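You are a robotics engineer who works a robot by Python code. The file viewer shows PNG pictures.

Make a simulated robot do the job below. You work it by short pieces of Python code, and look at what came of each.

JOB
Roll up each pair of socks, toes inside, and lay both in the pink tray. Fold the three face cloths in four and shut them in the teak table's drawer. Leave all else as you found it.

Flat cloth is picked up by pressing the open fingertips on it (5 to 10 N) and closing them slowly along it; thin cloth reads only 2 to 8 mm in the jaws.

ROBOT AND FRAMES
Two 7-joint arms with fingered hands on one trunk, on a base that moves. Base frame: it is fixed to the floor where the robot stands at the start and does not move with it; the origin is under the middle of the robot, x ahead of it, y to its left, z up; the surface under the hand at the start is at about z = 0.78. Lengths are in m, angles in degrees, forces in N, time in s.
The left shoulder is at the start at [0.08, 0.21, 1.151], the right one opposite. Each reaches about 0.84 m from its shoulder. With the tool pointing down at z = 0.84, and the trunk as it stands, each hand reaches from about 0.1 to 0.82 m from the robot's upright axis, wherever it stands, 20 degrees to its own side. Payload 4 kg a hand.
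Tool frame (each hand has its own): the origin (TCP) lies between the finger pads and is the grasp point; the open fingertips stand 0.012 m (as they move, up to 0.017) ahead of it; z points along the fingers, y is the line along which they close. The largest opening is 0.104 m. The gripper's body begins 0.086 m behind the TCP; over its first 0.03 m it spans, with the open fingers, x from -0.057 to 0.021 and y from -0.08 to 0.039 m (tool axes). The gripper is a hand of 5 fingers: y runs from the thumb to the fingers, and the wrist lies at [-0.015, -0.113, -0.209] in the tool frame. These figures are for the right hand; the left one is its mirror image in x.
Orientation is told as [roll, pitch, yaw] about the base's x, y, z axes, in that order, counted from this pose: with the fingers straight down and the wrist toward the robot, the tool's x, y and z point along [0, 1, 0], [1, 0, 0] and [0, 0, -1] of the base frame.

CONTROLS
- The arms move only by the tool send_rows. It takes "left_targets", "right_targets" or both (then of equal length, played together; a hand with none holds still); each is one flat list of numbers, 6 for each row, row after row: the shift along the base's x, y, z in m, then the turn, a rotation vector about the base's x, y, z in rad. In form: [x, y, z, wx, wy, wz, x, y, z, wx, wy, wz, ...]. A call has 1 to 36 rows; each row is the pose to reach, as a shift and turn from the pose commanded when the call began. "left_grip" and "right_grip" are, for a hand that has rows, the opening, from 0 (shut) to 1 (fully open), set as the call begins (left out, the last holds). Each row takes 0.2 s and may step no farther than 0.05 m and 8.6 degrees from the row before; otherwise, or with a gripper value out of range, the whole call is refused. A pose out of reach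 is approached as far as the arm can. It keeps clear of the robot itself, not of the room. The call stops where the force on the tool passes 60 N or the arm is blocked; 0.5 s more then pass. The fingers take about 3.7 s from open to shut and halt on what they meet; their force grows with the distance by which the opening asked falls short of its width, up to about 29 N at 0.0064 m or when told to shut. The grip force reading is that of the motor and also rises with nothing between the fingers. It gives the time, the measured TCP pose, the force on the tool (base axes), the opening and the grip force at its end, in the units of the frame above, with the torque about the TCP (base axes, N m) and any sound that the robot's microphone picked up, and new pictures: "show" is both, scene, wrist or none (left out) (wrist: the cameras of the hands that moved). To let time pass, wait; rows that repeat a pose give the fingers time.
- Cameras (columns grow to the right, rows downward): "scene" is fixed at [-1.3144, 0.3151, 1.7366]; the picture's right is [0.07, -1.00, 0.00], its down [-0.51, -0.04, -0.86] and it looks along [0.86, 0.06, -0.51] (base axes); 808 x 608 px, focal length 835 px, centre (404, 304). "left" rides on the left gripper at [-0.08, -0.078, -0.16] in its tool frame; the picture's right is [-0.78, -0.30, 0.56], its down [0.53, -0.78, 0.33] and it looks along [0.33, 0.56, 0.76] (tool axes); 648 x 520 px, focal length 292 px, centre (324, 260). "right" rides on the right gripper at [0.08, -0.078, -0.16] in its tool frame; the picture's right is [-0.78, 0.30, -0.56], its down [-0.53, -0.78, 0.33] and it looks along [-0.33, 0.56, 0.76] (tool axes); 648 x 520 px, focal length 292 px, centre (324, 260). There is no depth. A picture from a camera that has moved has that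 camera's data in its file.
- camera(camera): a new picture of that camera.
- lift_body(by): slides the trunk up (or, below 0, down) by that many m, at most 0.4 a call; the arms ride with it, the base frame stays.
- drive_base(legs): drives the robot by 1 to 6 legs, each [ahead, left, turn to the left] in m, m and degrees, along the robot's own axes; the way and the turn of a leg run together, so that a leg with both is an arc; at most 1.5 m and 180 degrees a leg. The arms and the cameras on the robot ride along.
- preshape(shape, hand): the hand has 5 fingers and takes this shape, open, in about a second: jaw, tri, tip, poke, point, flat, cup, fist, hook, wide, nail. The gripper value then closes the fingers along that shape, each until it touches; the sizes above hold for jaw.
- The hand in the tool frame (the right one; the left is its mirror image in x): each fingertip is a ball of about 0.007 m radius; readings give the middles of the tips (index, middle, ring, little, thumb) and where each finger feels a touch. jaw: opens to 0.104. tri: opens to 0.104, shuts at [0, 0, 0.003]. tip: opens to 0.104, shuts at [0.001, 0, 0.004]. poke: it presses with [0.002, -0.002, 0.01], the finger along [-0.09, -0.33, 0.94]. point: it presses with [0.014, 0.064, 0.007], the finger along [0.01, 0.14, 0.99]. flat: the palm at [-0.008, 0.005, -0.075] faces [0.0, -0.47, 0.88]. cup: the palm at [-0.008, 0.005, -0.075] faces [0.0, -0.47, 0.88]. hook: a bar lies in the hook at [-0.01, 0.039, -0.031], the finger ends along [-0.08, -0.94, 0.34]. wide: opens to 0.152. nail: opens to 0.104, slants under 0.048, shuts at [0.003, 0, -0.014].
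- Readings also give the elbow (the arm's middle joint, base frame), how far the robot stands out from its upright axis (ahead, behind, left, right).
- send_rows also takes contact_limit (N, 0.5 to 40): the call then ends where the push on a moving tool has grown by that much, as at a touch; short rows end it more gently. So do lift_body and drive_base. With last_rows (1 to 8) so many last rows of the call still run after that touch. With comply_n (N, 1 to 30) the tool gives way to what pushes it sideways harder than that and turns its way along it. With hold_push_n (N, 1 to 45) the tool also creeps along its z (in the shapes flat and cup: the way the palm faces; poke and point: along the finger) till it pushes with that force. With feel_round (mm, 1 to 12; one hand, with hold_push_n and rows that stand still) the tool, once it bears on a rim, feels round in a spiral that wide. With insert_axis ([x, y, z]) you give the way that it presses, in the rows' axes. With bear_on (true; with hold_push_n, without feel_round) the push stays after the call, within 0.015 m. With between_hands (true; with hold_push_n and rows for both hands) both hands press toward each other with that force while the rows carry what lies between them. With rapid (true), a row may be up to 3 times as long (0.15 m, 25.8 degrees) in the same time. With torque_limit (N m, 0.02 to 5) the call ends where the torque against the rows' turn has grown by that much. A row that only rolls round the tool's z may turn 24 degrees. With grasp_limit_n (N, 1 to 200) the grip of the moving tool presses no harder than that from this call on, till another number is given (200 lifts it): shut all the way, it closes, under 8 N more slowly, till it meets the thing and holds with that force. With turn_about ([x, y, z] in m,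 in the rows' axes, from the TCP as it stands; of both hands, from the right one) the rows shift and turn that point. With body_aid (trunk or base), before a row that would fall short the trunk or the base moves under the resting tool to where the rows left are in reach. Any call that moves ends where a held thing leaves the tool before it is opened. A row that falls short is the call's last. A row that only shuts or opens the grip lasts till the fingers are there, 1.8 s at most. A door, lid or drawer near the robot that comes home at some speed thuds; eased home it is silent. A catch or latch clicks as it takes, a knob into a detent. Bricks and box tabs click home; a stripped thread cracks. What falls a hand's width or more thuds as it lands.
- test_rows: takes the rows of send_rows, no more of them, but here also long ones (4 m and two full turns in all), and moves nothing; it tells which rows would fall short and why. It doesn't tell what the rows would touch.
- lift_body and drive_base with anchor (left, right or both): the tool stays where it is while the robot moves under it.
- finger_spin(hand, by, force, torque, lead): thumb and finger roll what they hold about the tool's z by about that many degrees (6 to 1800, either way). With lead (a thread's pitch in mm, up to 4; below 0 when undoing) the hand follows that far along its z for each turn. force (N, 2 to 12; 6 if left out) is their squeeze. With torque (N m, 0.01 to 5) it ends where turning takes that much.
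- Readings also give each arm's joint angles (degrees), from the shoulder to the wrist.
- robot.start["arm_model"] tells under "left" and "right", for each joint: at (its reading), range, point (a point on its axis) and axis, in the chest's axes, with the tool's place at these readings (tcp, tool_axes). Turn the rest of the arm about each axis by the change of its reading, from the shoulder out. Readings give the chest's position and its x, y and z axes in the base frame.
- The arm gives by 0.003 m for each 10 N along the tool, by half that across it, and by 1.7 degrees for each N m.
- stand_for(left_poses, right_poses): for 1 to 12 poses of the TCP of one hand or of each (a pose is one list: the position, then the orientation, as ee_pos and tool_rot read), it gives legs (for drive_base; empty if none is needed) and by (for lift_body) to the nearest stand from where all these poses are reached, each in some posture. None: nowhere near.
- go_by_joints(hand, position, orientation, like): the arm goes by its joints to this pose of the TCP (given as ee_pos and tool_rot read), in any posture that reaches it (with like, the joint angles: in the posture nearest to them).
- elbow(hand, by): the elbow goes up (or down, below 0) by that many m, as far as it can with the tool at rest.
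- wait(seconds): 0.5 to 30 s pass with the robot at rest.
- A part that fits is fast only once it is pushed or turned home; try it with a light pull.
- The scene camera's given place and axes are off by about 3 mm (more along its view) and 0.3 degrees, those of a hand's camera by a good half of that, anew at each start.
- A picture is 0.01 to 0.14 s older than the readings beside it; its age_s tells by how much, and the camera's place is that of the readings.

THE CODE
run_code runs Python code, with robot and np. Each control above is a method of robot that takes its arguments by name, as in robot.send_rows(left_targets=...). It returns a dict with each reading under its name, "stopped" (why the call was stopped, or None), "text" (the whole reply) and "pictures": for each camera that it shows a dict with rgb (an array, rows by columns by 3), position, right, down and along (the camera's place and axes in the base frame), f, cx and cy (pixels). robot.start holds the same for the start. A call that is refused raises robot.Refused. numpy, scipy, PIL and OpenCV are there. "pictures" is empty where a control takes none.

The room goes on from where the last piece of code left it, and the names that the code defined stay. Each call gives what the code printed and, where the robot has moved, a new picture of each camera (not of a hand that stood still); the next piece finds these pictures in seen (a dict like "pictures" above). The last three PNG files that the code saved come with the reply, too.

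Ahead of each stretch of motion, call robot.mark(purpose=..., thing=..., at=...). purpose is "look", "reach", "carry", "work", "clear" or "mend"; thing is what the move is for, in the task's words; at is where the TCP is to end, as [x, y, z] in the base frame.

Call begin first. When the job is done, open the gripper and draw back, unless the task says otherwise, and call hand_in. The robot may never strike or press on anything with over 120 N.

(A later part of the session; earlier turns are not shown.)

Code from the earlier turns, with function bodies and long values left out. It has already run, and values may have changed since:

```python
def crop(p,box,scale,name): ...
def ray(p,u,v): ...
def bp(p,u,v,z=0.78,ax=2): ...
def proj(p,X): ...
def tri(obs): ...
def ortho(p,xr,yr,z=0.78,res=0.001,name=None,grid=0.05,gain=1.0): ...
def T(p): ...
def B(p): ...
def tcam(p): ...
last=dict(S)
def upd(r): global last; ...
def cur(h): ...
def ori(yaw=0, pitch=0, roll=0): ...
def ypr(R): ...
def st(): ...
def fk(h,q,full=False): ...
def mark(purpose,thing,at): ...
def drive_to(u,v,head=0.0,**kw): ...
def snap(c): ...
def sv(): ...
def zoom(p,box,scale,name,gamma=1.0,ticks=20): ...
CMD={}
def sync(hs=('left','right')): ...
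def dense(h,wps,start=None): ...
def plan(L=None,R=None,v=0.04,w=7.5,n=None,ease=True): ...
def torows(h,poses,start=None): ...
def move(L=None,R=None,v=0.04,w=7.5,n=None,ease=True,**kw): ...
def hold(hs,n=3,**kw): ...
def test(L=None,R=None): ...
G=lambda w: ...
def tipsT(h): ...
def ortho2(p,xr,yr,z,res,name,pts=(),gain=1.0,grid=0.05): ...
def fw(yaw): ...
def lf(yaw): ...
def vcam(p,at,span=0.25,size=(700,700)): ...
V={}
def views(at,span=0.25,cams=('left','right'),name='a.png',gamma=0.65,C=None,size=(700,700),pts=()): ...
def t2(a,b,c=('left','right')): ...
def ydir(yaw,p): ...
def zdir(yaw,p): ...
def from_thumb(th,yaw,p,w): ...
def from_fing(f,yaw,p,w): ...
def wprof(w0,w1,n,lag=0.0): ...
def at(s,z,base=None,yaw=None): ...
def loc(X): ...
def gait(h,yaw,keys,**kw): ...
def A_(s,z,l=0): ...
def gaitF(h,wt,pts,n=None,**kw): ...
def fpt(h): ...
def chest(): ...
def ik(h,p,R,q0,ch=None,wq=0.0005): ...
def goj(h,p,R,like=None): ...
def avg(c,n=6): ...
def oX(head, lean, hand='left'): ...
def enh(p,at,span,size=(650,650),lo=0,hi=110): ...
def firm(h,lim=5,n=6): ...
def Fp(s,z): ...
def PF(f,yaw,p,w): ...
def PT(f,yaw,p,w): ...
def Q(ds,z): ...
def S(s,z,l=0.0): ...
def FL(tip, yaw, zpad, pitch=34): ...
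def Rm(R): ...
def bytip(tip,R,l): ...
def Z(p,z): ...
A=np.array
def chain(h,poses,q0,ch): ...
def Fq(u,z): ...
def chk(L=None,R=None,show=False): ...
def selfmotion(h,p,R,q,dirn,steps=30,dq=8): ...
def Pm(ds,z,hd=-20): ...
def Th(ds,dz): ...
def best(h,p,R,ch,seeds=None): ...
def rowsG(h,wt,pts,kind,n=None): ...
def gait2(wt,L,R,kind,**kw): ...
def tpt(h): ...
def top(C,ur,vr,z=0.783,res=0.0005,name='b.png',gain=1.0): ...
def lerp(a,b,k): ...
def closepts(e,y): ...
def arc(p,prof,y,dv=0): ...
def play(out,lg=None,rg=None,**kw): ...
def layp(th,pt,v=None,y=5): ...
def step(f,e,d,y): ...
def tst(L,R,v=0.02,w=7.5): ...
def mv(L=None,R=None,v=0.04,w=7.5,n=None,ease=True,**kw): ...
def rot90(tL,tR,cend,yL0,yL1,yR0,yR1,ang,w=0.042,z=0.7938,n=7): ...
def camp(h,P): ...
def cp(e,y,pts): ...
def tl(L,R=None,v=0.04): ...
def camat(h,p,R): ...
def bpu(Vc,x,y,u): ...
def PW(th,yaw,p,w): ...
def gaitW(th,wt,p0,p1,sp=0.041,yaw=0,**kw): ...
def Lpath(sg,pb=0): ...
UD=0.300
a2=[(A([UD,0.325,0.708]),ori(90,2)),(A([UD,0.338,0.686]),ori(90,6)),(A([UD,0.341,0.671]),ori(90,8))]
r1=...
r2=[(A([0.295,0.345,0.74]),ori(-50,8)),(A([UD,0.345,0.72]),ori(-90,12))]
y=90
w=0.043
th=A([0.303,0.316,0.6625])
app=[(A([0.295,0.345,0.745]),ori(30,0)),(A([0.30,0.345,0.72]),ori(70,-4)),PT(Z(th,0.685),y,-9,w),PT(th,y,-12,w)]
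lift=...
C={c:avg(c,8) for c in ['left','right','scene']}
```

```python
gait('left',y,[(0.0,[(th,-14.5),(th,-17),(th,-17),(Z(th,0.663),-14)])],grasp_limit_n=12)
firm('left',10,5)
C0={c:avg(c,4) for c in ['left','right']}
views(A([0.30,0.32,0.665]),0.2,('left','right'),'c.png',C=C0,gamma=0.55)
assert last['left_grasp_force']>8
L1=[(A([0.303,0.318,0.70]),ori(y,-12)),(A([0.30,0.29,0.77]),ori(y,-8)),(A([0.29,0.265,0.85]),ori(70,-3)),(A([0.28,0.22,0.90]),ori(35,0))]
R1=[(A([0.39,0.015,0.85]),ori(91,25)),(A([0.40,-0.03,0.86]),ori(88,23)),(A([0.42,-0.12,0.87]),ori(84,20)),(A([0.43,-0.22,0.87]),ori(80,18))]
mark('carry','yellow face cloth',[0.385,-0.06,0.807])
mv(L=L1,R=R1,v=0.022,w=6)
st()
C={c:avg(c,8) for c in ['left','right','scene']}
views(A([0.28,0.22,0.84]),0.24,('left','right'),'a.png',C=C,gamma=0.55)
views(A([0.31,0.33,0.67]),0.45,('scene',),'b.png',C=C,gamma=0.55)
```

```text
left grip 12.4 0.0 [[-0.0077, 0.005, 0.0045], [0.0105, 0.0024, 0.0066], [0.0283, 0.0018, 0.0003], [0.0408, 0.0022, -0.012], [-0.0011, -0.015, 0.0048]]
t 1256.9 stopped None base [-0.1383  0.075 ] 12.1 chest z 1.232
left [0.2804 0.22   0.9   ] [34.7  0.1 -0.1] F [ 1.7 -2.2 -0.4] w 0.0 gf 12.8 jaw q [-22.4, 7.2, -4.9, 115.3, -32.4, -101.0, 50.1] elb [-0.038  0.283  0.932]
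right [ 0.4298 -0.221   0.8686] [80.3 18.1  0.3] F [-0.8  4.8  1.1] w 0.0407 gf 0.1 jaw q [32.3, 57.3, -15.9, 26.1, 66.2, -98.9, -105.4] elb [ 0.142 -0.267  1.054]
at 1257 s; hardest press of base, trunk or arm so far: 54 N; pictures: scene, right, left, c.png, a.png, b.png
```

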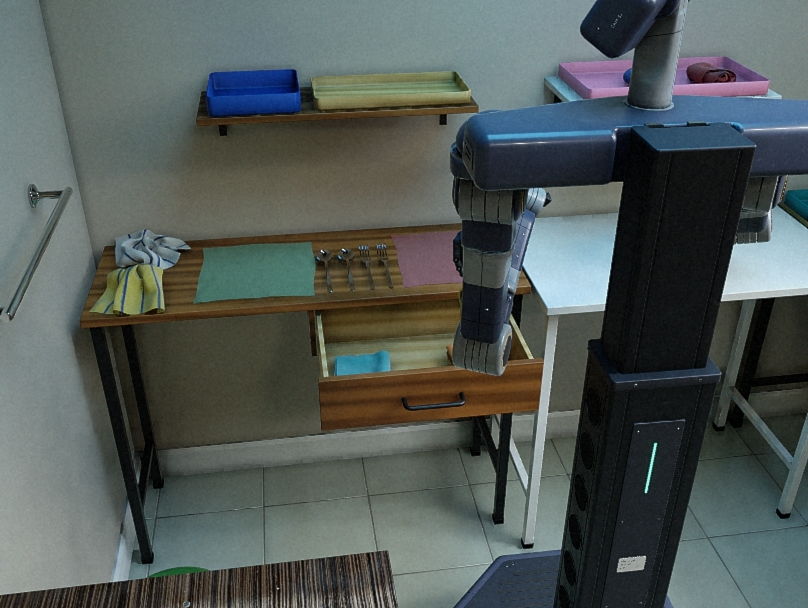

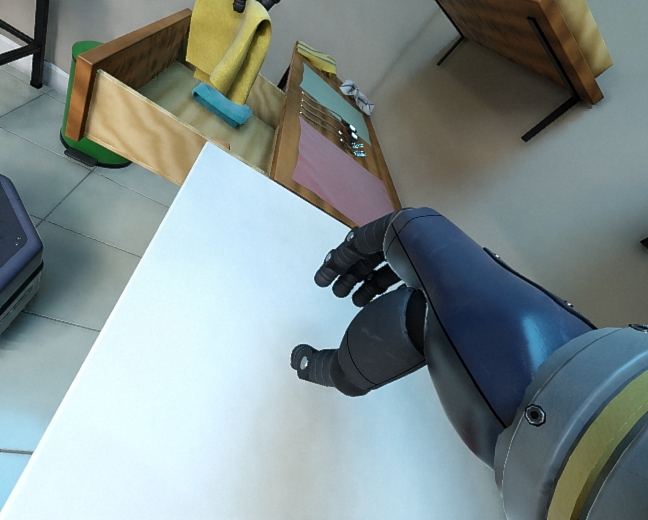

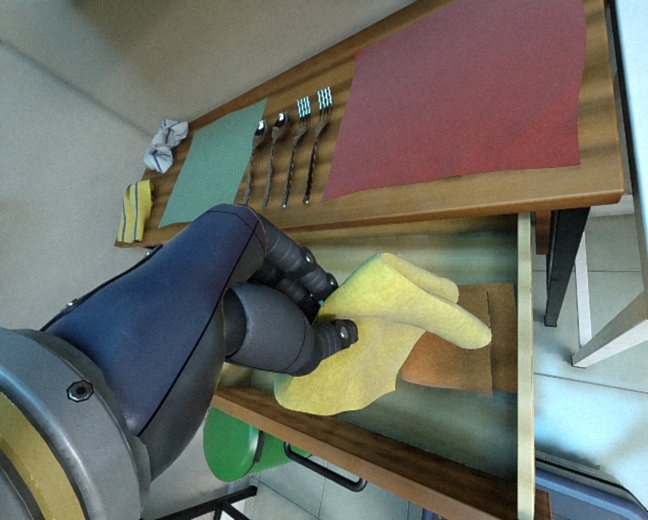

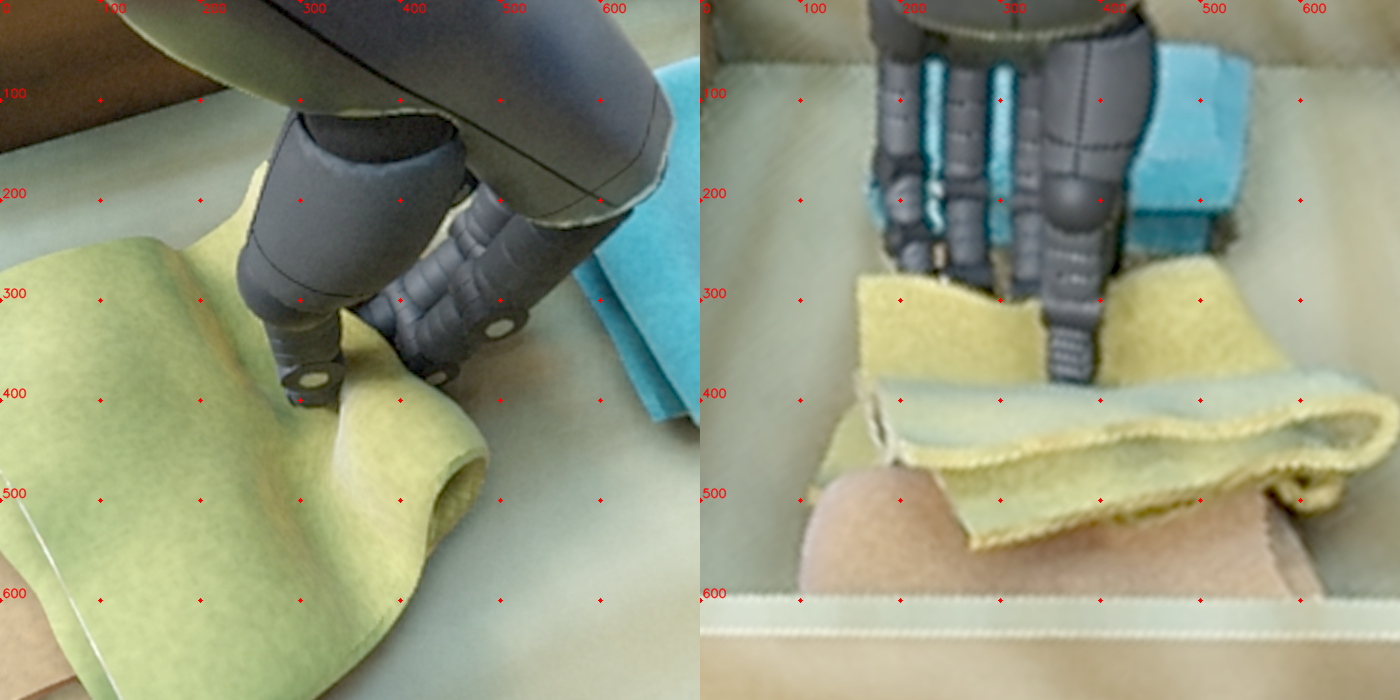

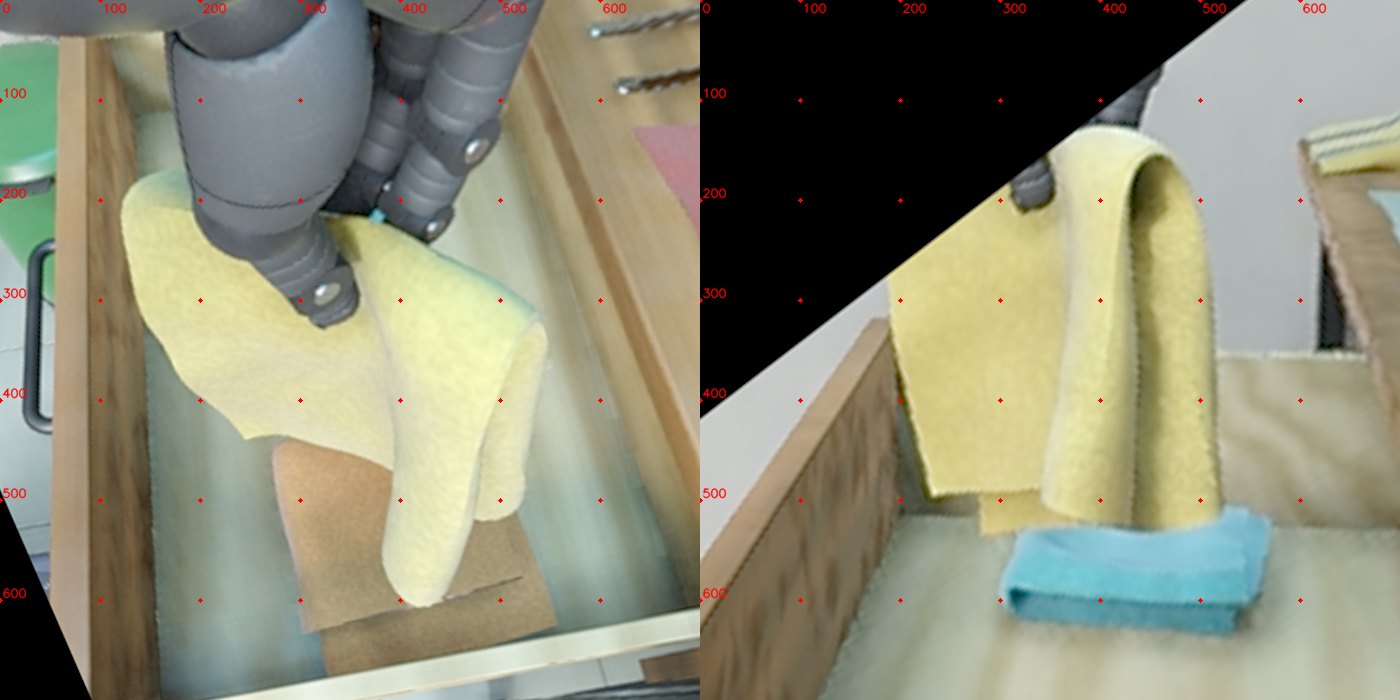

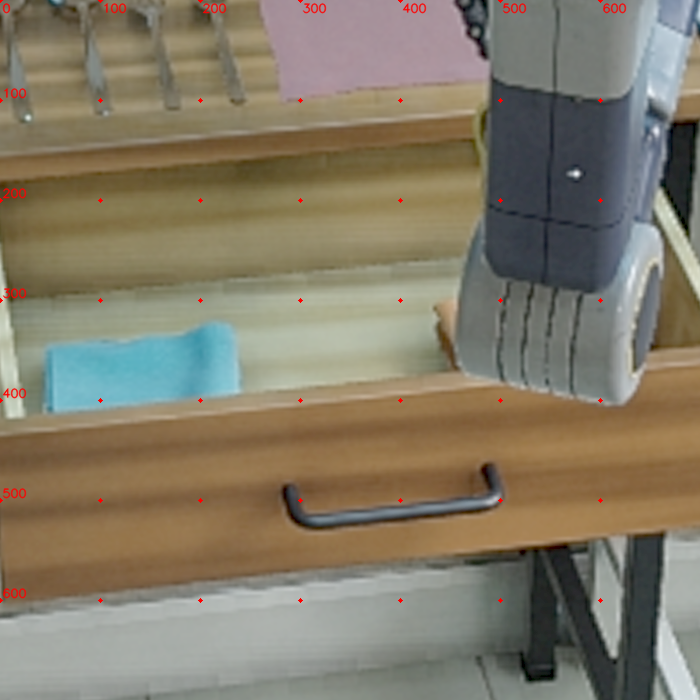

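```python
VW=-0.06;y=-3
L2=[(A([0.268,0.13,0.915]),ori(12,-2)),(A([0.255,0.02,0.905]),ori(3,-4)),(A([0.252,VW+0.01,0.86]),ori(8,-8)),(A([0.262,VW+0.01,0.825]),ori(12,-10)),(A([0.30,VW+0.005,0.817]),ori(10,-10)),(A([0.345,VW,0.815]),ori(2,-5))]
L3=[(A([0.372,VW,0.812]),ori(y,3)),(A([0.388,VW,0.8075]),ori(y,8))]
th=A([0.379,VW,0.7995])
e=A([0.3238,VW,0.7922])
tl(L2+L3+[PT(th,y,14,0.04),PF(Z(e,0.84),y,20,0.06),PF(e,-6,52,0.06),PF(e,-6,58,0.01),(A([0.33,VW,0.86]),ori(-6,35)),(A([0.30,0.0,1.0]),ori(0,5))],None,0.03)
mv(L=L2,v=0.02,w=6)
mv(L=L3,v=0.01,w=5)
st()
C={c:avg(c,8) for c in ['left','right','scene']}
views(A([0.35,VW,0.79]),0.22,('left','right'),'a.png',C=C,gamma=0.8)
```

```text
41 every row is in reach
left fingertips at the last pose, as now bent (base frame): [[0.302, 0.06, 0.995], [0.294, 0.077, 0.994], [0.287, 0.092, 1.0], [0.285, 0.106, 1.012], [0.282, 0.058, 0.995]]
t 1265.7 stopped None base [-0.1383  0.075 ] 12.1 chest z 1.232
left [ 0.3881 -0.0606  0.8076] [-3.2  7.9 -0.1] F [-1.  -1.6  1.4] w 0.0 gf 12.3 jaw q [-36.5, 33.3, -18.3, 59.9, -26.7, -64.1, 57.8] elb [0.067 0.204 0.971]
right [ 0.4296 -0.221   0.8686] [80.3 18.2  0.3] F [-0.8  4.4  1.3] w 0.0407 gf 0.0 jaw q [32.3, 57.2, -15.9, 26.2, 66.2, -98.9, -105.3] elb [ 0.142 -0.267  1.053]
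at 1266 s; hardest press of base, trunk or arm so far: 54 N; pictures: scene, left, a.png
```

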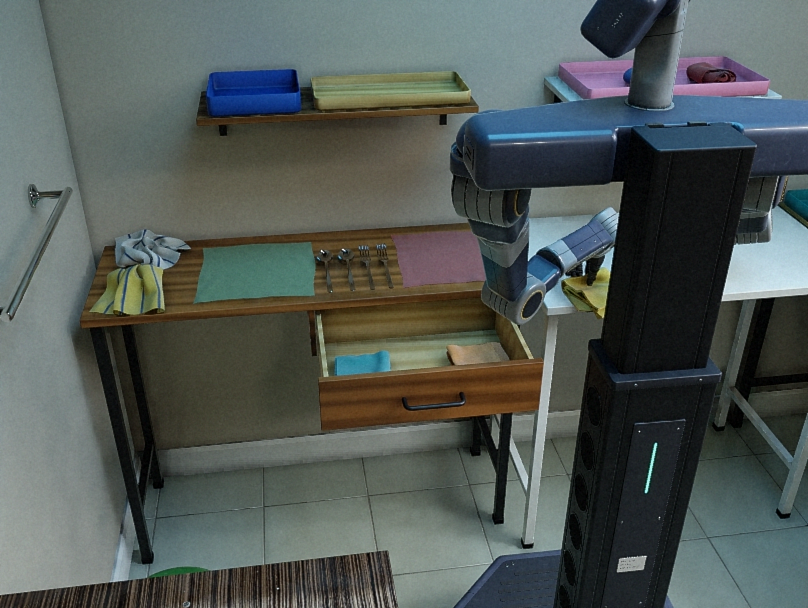

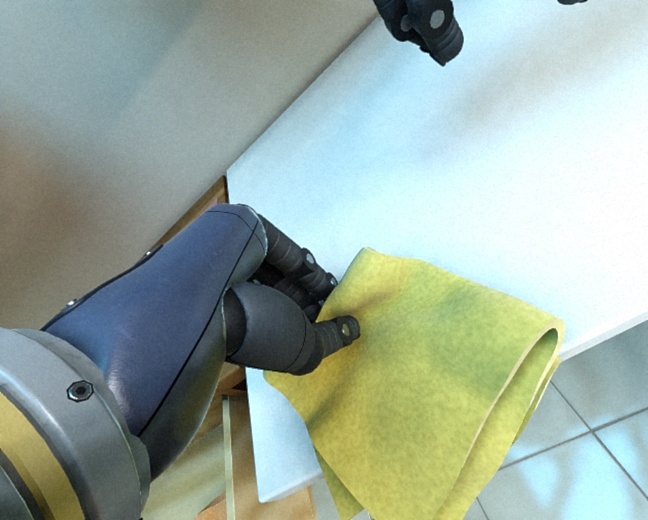

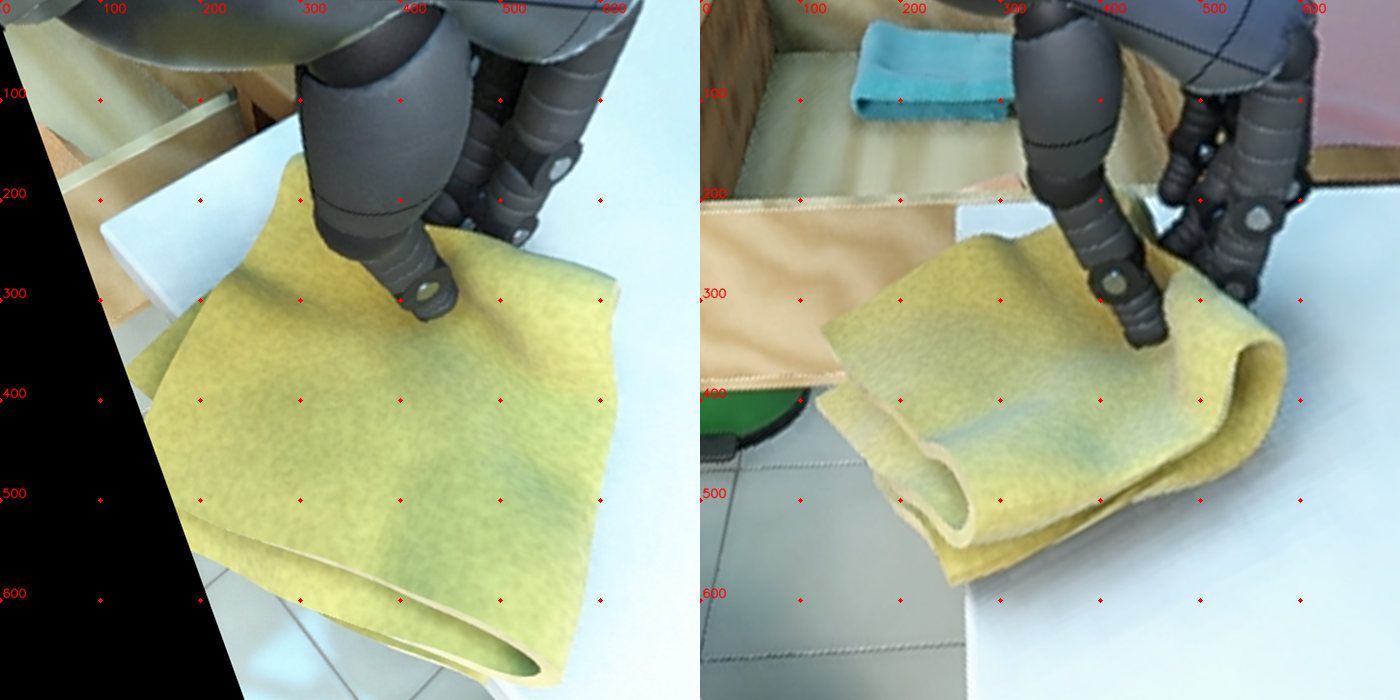

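```python
th=A([0.379,VW,0.7995])
mark('clear','yellow face cloth',PT(th,y,14,0.042)[0])
gait('left',y,[(0.042,[(Z(th,0.80),10),(th,12),(th,14)])],grasp_limit_n=200)
p=CMD['left'][0].copy()
mv(L=[(p+A([0,0,0.025]),ori(y,13)),(A([0.375,-0.035,0.865]),ori(-5,10)),(A([0.345,-0.005,0.875]),ori(-8,8))],v=0.016,lg=G(0.06))
st()
C={c:avg(c,12) for c in ['left','right','scene']}
views(A([0.355,-0.06,0.79]),0.2,('left','right'),'a.png',C=C,gamma=0.85)
top({c:C[c] for c in ['left','right']},(0.26,0.46),(-0.17,0.06),z=0.79,res=0.00035,name='c.png')
views(A([0.35,-0.02,0.79]),0.16,('scene',),'b.png',C=C,gamma=0.6)
```

```text
t 1270.1 stopped None base [-0.1383  0.075 ] 12.1 chest z 1.232
left [ 0.345  -0.0055  0.8748] [-8.2  7.9  0. ] F [ 0.8 -1.7 -0.4] w 0.0607 gf 0.1 jaw q [-30.8, 22.3, -17.8, 88.6, -22.3, -75.1, 40.6] elb [0.03  0.244 0.947]
right [ 0.4297 -0.2211  0.8685] [80.3 18.2  0.4] F [-0.8  4.3  1.3] w 0.0407 gf 0.0 jaw q [32.3, 57.2, -15.9, 26.2, 66.2, -98.9, -105.4] elb [ 0.142 -0.267  1.053]
at 1270 s; hardest press of base, trunk or arm so far: 54 N; pictures: scene, left, a.png, c.png, b.png
```

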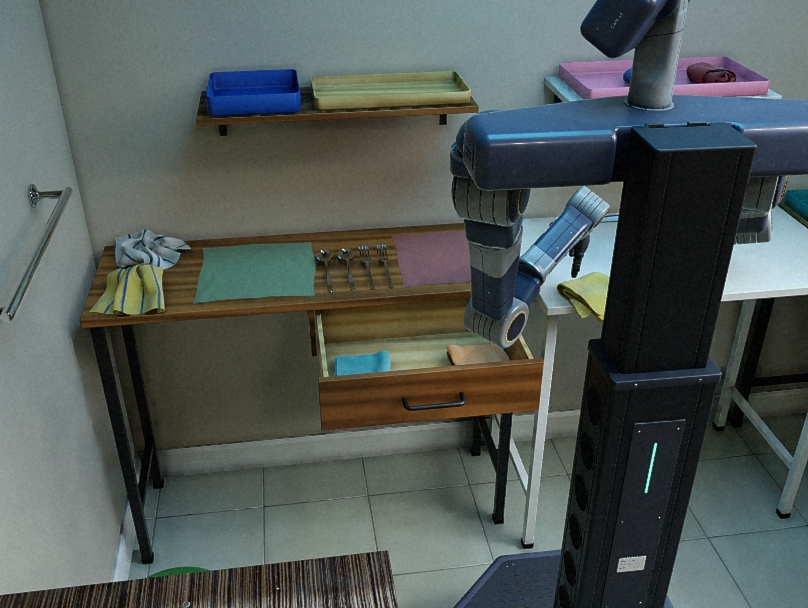

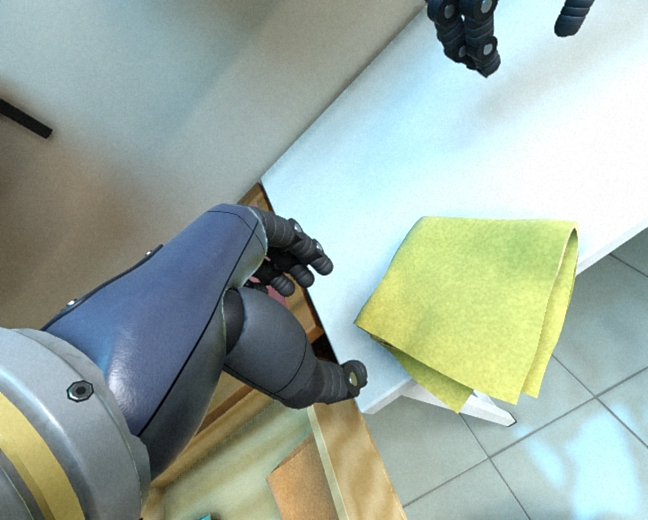

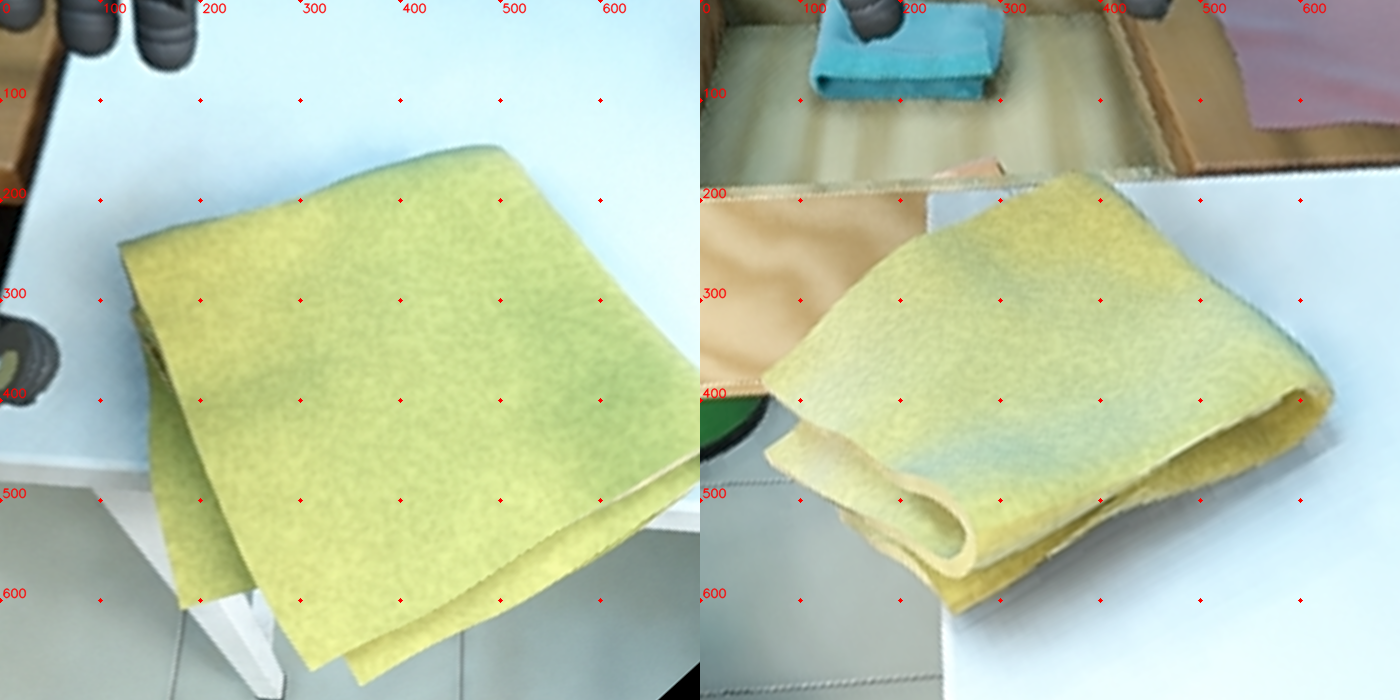

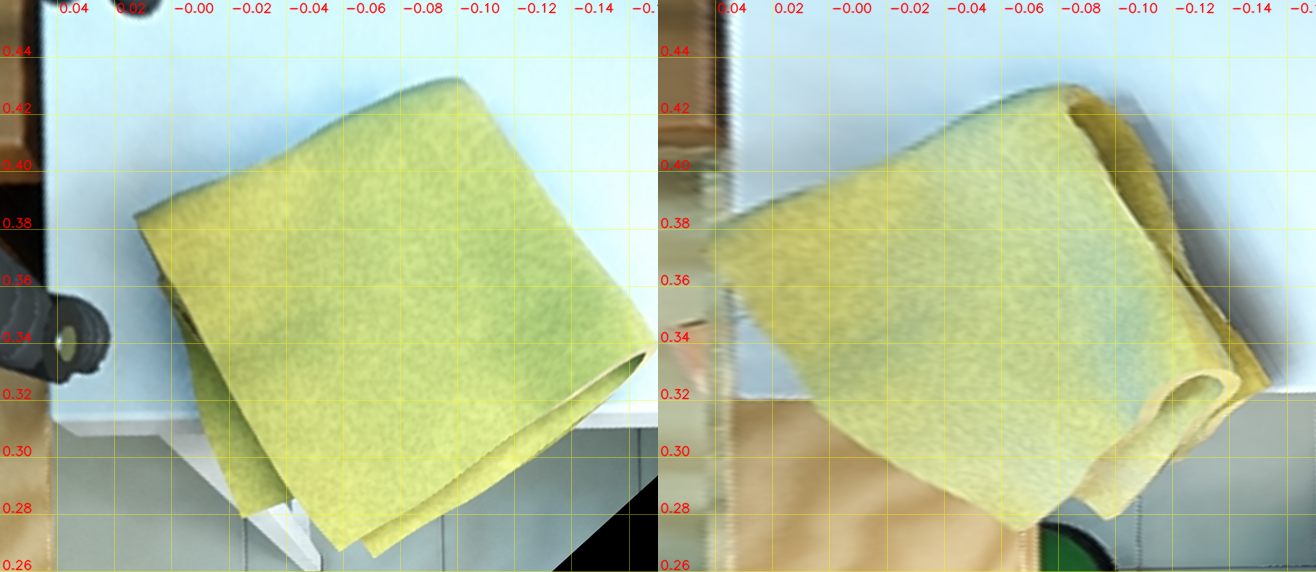

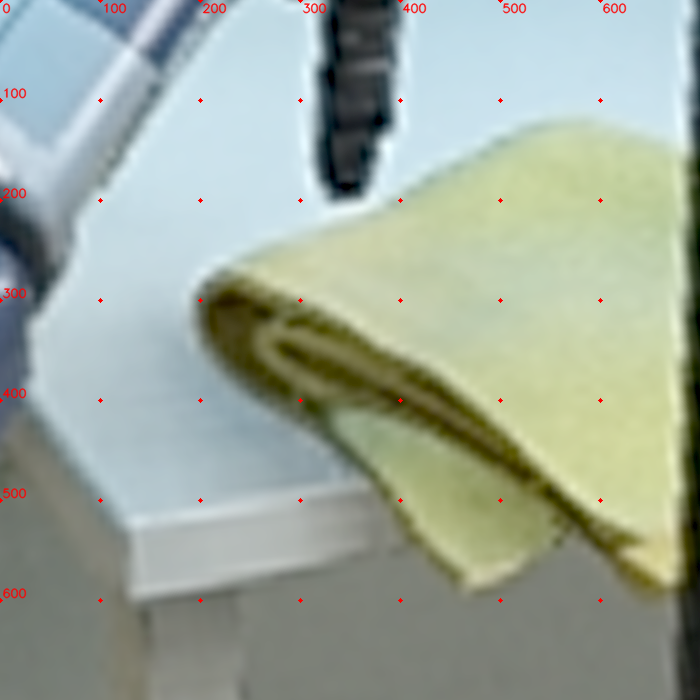

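```python
C={c:avg(c,16) for c in ['left','right','scene']}
views(A([0.30,-0.08,0.785]),0.16,('left','right'),'a.png',C=C,gamma=0.75)
views(A([0.33,-0.03,0.785]),0.13,('scene',),'b.png',C=C,gamma=0.5)
```

```text
at 1270 s; hardest press of base, trunk or arm so far: 54 N; pictures: a.png, b.png
```

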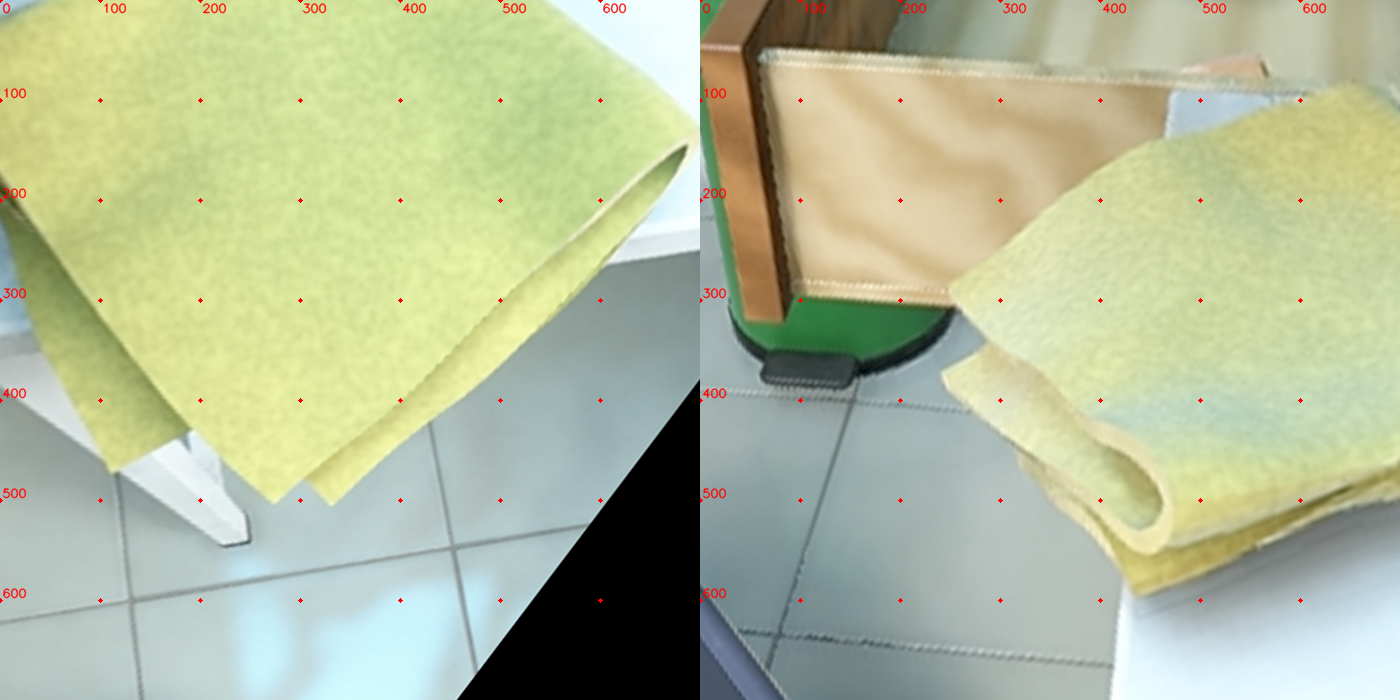

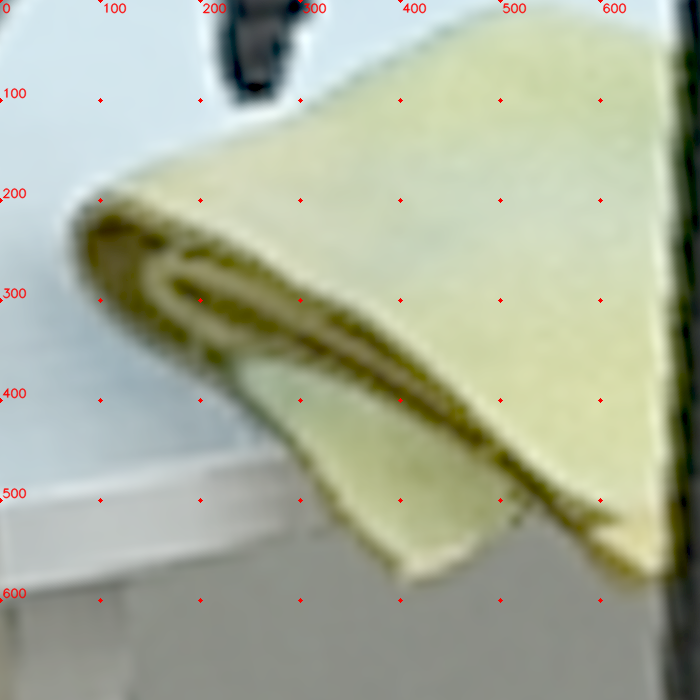

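```python
Vl,Vr,Vs=V['left'],V['right'],V['scene']
co=t2((274,502),(250,290));ci=t2((332,505),(243,373));t2((693,140),(468,510))
print('low outer',tri([(Vl,112,471),(Vs,415,582)]))
print('low edge',[bp(Vl,190,430,z) for z in (0.765,0.775)],[bp(Vr,320,460,z) for z in (0.765,0.775,0.785)])
t2((500,285),(372,412))
g=A([0.287,-0.068,0.788])
Rp=[(A([0.39,-0.20,0.885]),ori(55,22)),(A([0.31,-0.14,0.875]),ori(25,36)),(A([0.245,-0.08,0.83]),ori(3,50)),(g-0.035*zdir(0,55),ori(0,55))]
Lp=[(A([0.34,0.05,0.885]),ori(-20,9)),(A([0.325,0.12,0.885]),ori(-38,12)),(A([0.315,0.16,0.875]),ori(-50,14)),(A([0.315,0.17,0.87]),ori(-55,15))]
Rn=[(g,ori(0,55)),(A([0.30,-0.07,0.86]),ori(5,35)),(A([0.30,-0.09,0.97]),ori(20,10)),(A([0.25,-0.15,0.98]),ori(35,0)),(A([0.26,-0.16,0.88]),ori(35,-5)),(A([0.40,-0.08,0.83]),ori(35,-5)),(A([0.52,-0.015,0.80]),ori(35,8))]
tl(Lp,Rp,0.03);tl(None,Rp+Rn,0.04)
```

```text
[ 0.2706 -0.0576  0.7818] err 0.0021
[ 0.2702 -0.0702  0.7658] err 0.0023
[ 0.3286 -0.1567  0.815 ] err 0.0017
low outer (array([ 0.2828, -0.0215,  0.7638]), [np.float64(0.0022846472844486316), np.float64(0.0022846472844487626)])
low edge [array([ 0.291 , -0.0394,  0.765 ]), array([ 0.289 , -0.0406,  0.775 ])] [array([ 0.2951, -0.0961,  0.765 ]), array([ 0.2967, -0.1063,  0.775 ]), array([ 0.2982, -0.1164,  0.785 ])]
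[ 0.3077 -0.1141  0.7972] err 0.0011
15 every row is in reach
left fingertips at the last pose, as now bent (base frame): [[0.294, 0.204, 0.876], [0.306, 0.217, 0.876], [0.317, 0.229, 0.88], [0.325, 0.241, 0.891], [0.244, 0.259, 0.857]]
right fingertips at the last pose, as now bent (base frame): [[0.284, -0.001, 0.828], [0.288, -0.017, 0.828], [0.288, -0.034, 0.83], [0.282, -0.051, 0.84], [0.253, -0.014, 0.782]]
40 right hand would fall short: row 21, 22, 23, 24, 25, 26, 27, 28, 29, 30, 31, 32, 33, 34, 35, 36 (row 21: joint 1 at its end (1 is at the shoulder); short by 0.008 m and 3.0 degrees; another posture of the arm reaches the last pose; with body_aid the robot looks for a place from which the rows are in reach)
right fingertips at the last pose, as now bent (base frame): [[0.526, 0.122, 0.799], [0.538, 0.111, 0.799], [0.549, 0.099, 0.803], [0.561, 0.089, 0.816], [0.492, 0.076, 0.792]]
at 1270 s; hardest press of base, trunk or arm so far: 54 N; pictures: scene
```

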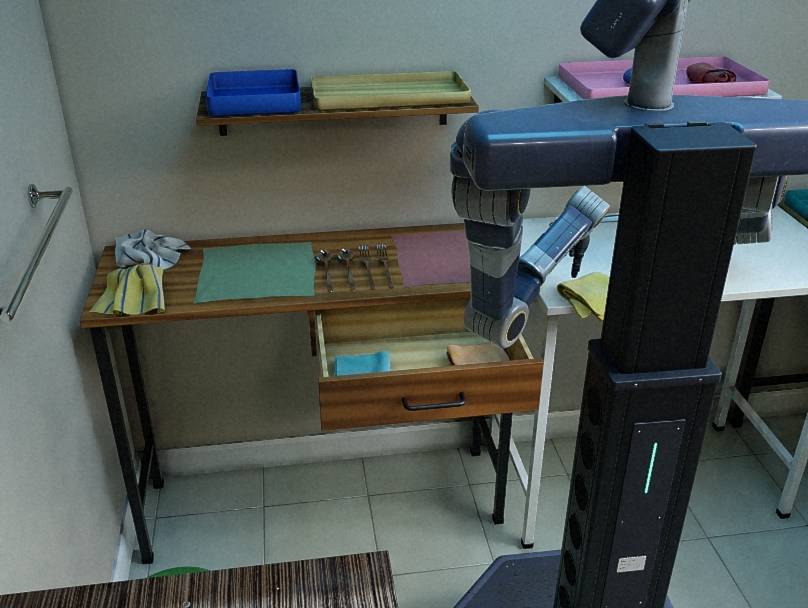

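```python
f=A([0.358,-0.066,0.7993]);y=-5
Ld=[PF(Z(f+A([0.008,0.02,0]),0.84),y,-3,0.06),PF(Z(f,0.815),y,-10,0.06),PF(f,y,-10,0.06)]
Lq=[PF(f+A([0.033,0,0]),y,-10,0.06)]
f2=f+A([0.033,0,0])
Lu=[PF(Z(f2,0.83),y,-8,0.06),(A([0.345,0.01,0.875]),ori(-18,3)),(A([0.325,0.11,0.885]),ori(-38,12)),(A([0.315,0.17,0.87]),ori(-55,15))]
tl(Ld+Lq+Lu,None,0.02)
mark('mend','yellow face cloth',Lq[-1][0])
mv(L=Ld,v=0.014,w=6)
print(T(last['left_wrist_force']))
mv(L=Lq,v=0.008)
print(T(last['left_wrist_force']))
mark('clear','yellow face cloth',Lu[-1][0])
mv(L=Lu,v=0.025,w=6)
st()
C={c:avg(c,12) for c in ['left','right','scene']}
views(A([0.35,-0.07,0.79]),0.2,('left','right'),'a.png',C=C,gamma=0.85)
views(A([0.35,-0.03,0.785]),0.15,('scene',),'b.png',C=C,gamma=0.5)
```

```text
26 every row is in reach
left fingertips at the last pose, as now bent (base frame): [[0.294, 0.204, 0.876], [0.306, 0.217, 0.876], [0.317, 0.229, 0.88], [0.325, 0.241, 0.891], [0.244, 0.259, 0.857]]
[ 0.3927 -1.0078  3.5   ]
[-0.541  -0.5978  2.7   ]
t 1277.8 stopped None base [-0.1383  0.075 ] 12.1 chest z 1.232
left [0.3154 0.1705 0.8702] [-55.   14.7  -0. ] F [ 0.8 -0.8  0.2] w 0.0607 gf 0.1 jaw q [4.7, 5.6, 0.8, 102.6, 43.7, -79.7, -56.8] elb [-0.046  0.289  0.932]
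right [ 0.4297 -0.2208  0.8686] [80.3 18.1  0.3] F [-0.7  4.3  1.3] w 0.0407 gf 0.0 jaw q [32.3, 57.2, -15.9, 26.1, 66.2, -98.9, -105.4] elb [ 0.142 -0.267  1.054]
at 1278 s; hardest press of base, trunk or arm so far: 54 N; pictures: scene, left, a.png, b.png
```

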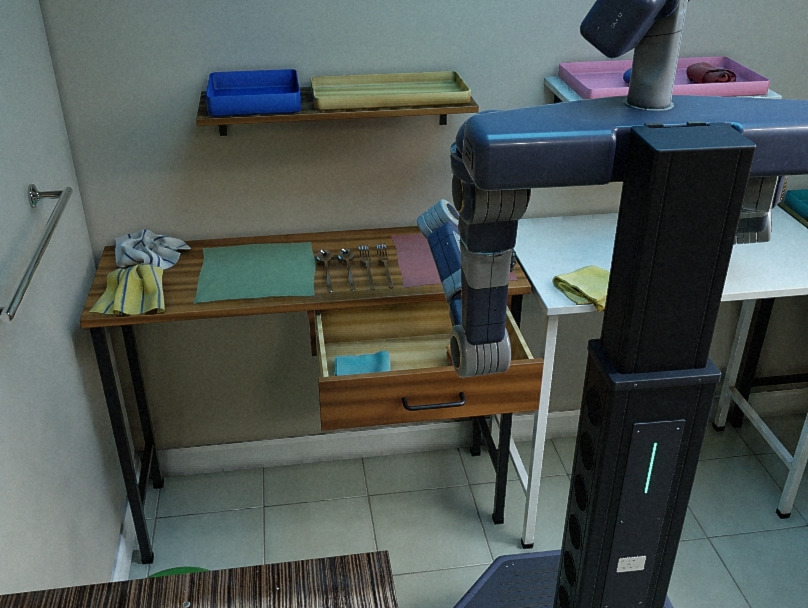

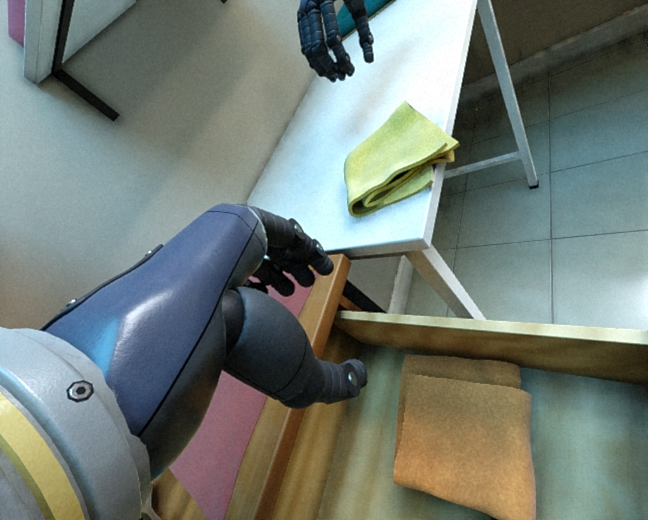

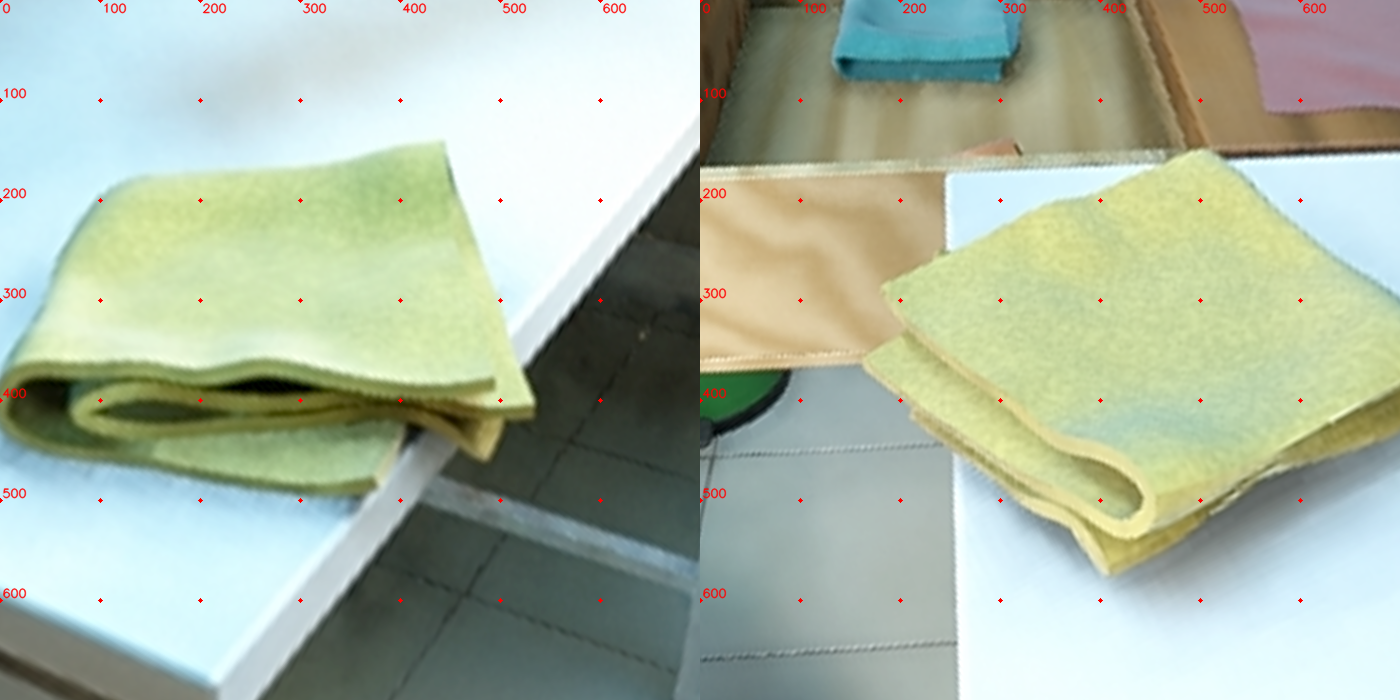

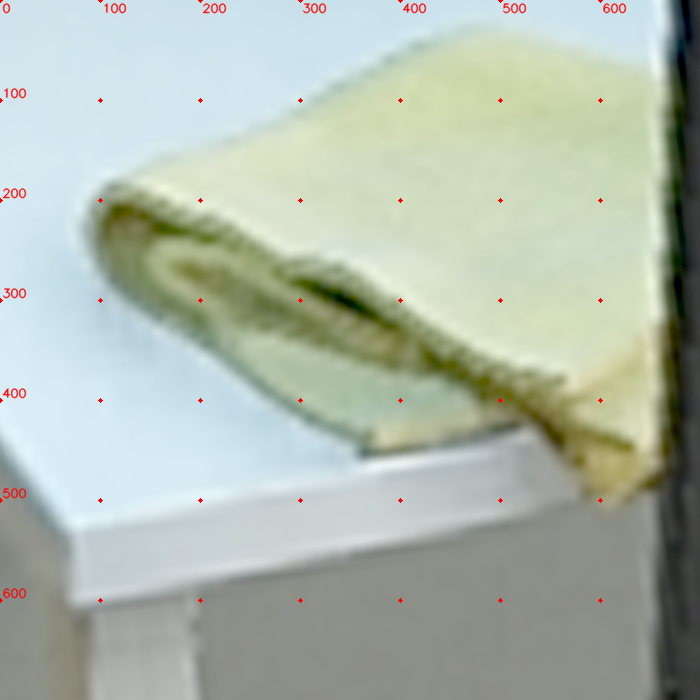

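```python
Vl,Vr,Vs=V['left'],V['right'],V['scene']
print('top outer');a_=t2((493,385),(183,288))
print('top inner');b_=t2((532,412),(165,360))
print('low inner',tri([(Vl,487,460),(Vs,608,510)]))
print('low outer',tri([(Vl,378,487),(Vs,368,452)]))
print('outer fold L',tri([(Vl,2,405),(Vs,88,228)]),'inner fold L',tri([(Vl,74,412),(Vs,150,255)]))
print('top tube');t2((445,143),(452,495));print('low tube',[bp(Vr,408,572,z) for z in (0.782,0.787)])
print('low edge at table edge',bp(Vr,248,450,0.783),bp(Vr,212,412,0.778),bp(Vr,360,520,0.783))
C={c:avg(c,16) for c in ['left','right','scene']}
top({c:C[c] for c in ['right']},(0.27,0.49),(-0.19,0.06),z=0.80,res=0.00035,name='c.png')
views(A([0.34,-0.04,0.79]),0.14,('left',),'a.png',C=C,gamma=0.7,size=(1000,1000))
```

```text
top outer
[ 0.3014 -0.0559  0.8034] err 0.0018
top inner
[ 0.2954 -0.0696  0.7884] err 0.0019
low inner (array([ 0.3068, -0.073 ,  0.762 ]), [np.float64(0.0023099310965970653), np.float64(0.0023099310965970345)])
low outer (array([ 0.3143, -0.0214,  0.784 ]), [np.float64(0.0030597289463714012), np.float64(0.0030597289463713995)])
outer fold L (array([0.412 , 0.0061, 0.793 ]), [np.float64(0.002263668006850533), np.float64(0.0022636680068506463)]) inner fold L (array([ 0.394 , -0.0014,  0.7932]), [np.float64(0.0016048331290327825), np.float64(0.0016048331290326773)])
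top tube
[ 0.3648 -0.1565  0.8173] err 0.0010
low tube [array([ 0.3585, -0.1462,  0.782 ]), array([ 0.3578, -0.1505,  0.787 ])]
low edge at table edge [ 0.3205 -0.1021  0.783 ] [ 0.3101 -0.0803  0.778 ] [ 0.3483 -0.1295  0.783 ]
at 1278 s; hardest press of base, trunk or arm so far: 54 N; pictures: c.png, a.png
```

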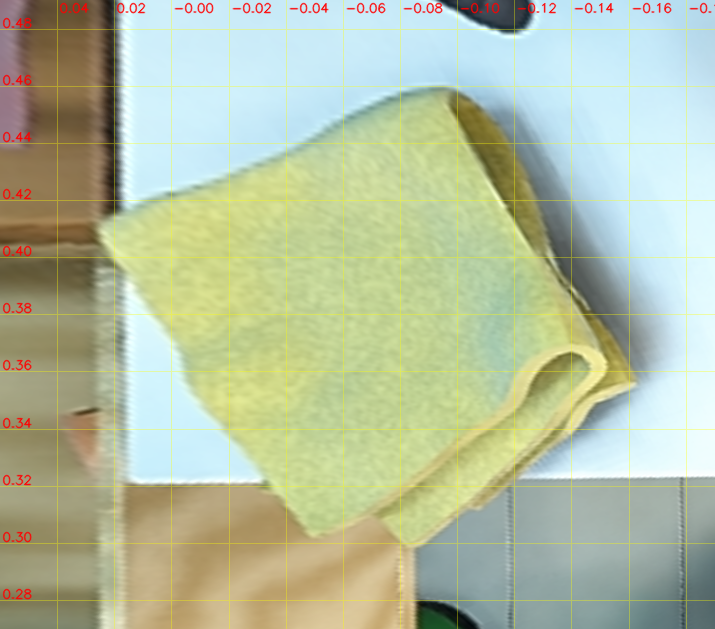

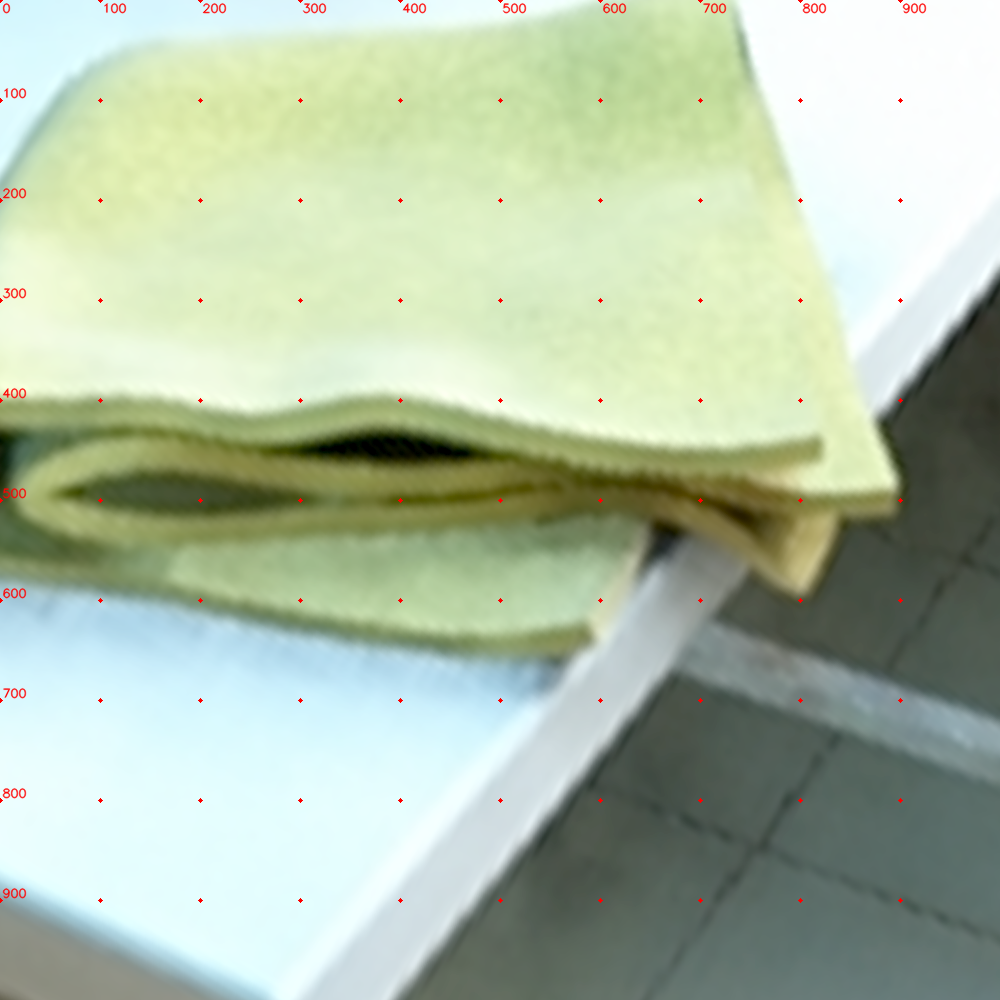

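```python
y=-14;w=0.06
f=A([0.333,-0.069,0.797]);e=A([0.3238,-0.067,0.7965])
La=[(A([0.30,0.10,0.885]),ori(-38,20)),(A([0.285,0.0,0.865]),ori(-22,32)),PF(Z(f+A([-0.008,0.008,0]),0.84),y,40,w),PF(Z(f,0.815),y,44,w)]
nxt=[PF(f,y,45,w),PF(e,y,52,w),PF(e,y,58,0.02),(A([0.315,-0.06,0.81]),ori(y,45)),(A([0.325,-0.03,0.82]),ori(y,20)),(A([0.333,-0.02,0.803]),ori(y,3)),(A([0.31,-0.015,0.81]),ori(y,-11))]
tl(La+nxt,None,0.02)
for pp,RR in (PF(Z(f,0.815),y,44,w),PF(f,y,45,w),PF(e,y,52,w)): print(pp,pp-(w/2+0.0075)*ydir(y,ypr(RR)[1]))
mark('reach','yellow face cloth',PF(e,y,52,w)[0])
mv(L=La,v=0.022,w=6)
st();print(tipsT('left'))
C={c:avg(c,8) for c in ['left','right','scene']}
views(A([0.32,-0.06,0.785]),0.18,('left','right'),'a.png',C=C,gamma=0.8)
```

```text
32 every row is in reach
left fingertips at the last pose, as now bent (base frame): [[0.342, 0.045, 0.799], [0.342, 0.062, 0.799], [0.344, 0.078, 0.803], [0.348, 0.093, 0.814], [0.268, 0.053, 0.814]]
[ 0.3041 -0.0618  0.7918] [ 0.278  -0.0553  0.7658]
[ 0.3045 -0.0619  0.7733] [ 0.2788 -0.0555  0.7468]
[ 0.2983 -0.0607  0.7694] [ 0.2759 -0.0551  0.7399]
t 1281.7 stopped None base [-0.1383  0.075 ] 12.1 chest z 1.232
left [ 0.3043 -0.0622  0.7913] [-14.   43.7  -0.3] F [-2.4 -2.7  0.7] w 0.0607 gf 0.0 jaw q [-21.0, 11.2, -52.7, 65.6, -81.4, -55.4, 105.1] elb [-0.007  0.286  0.935]
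right [ 0.4297 -0.221   0.8685] [80.3 18.2  0.3] F [-0.8  4.3  1.3] w 0.0407 gf 0.0 jaw q [32.3, 57.2, -15.9, 26.1, 66.2, -98.9, -105.4] elb [ 0.142 -0.267  1.054]
[[ 0.3311 -0.0757  0.8135]
 [ 0.3364 -0.0586  0.8141]
 [ 0.3377 -0.0431  0.8174]
 [ 0.3342 -0.0261  0.8271]
 [ 0.2805 -0.0557  0.7636]]
at 1282 s; hardest press of base, trunk or arm so far: 54 N; pictures: scene, left, a.png
```

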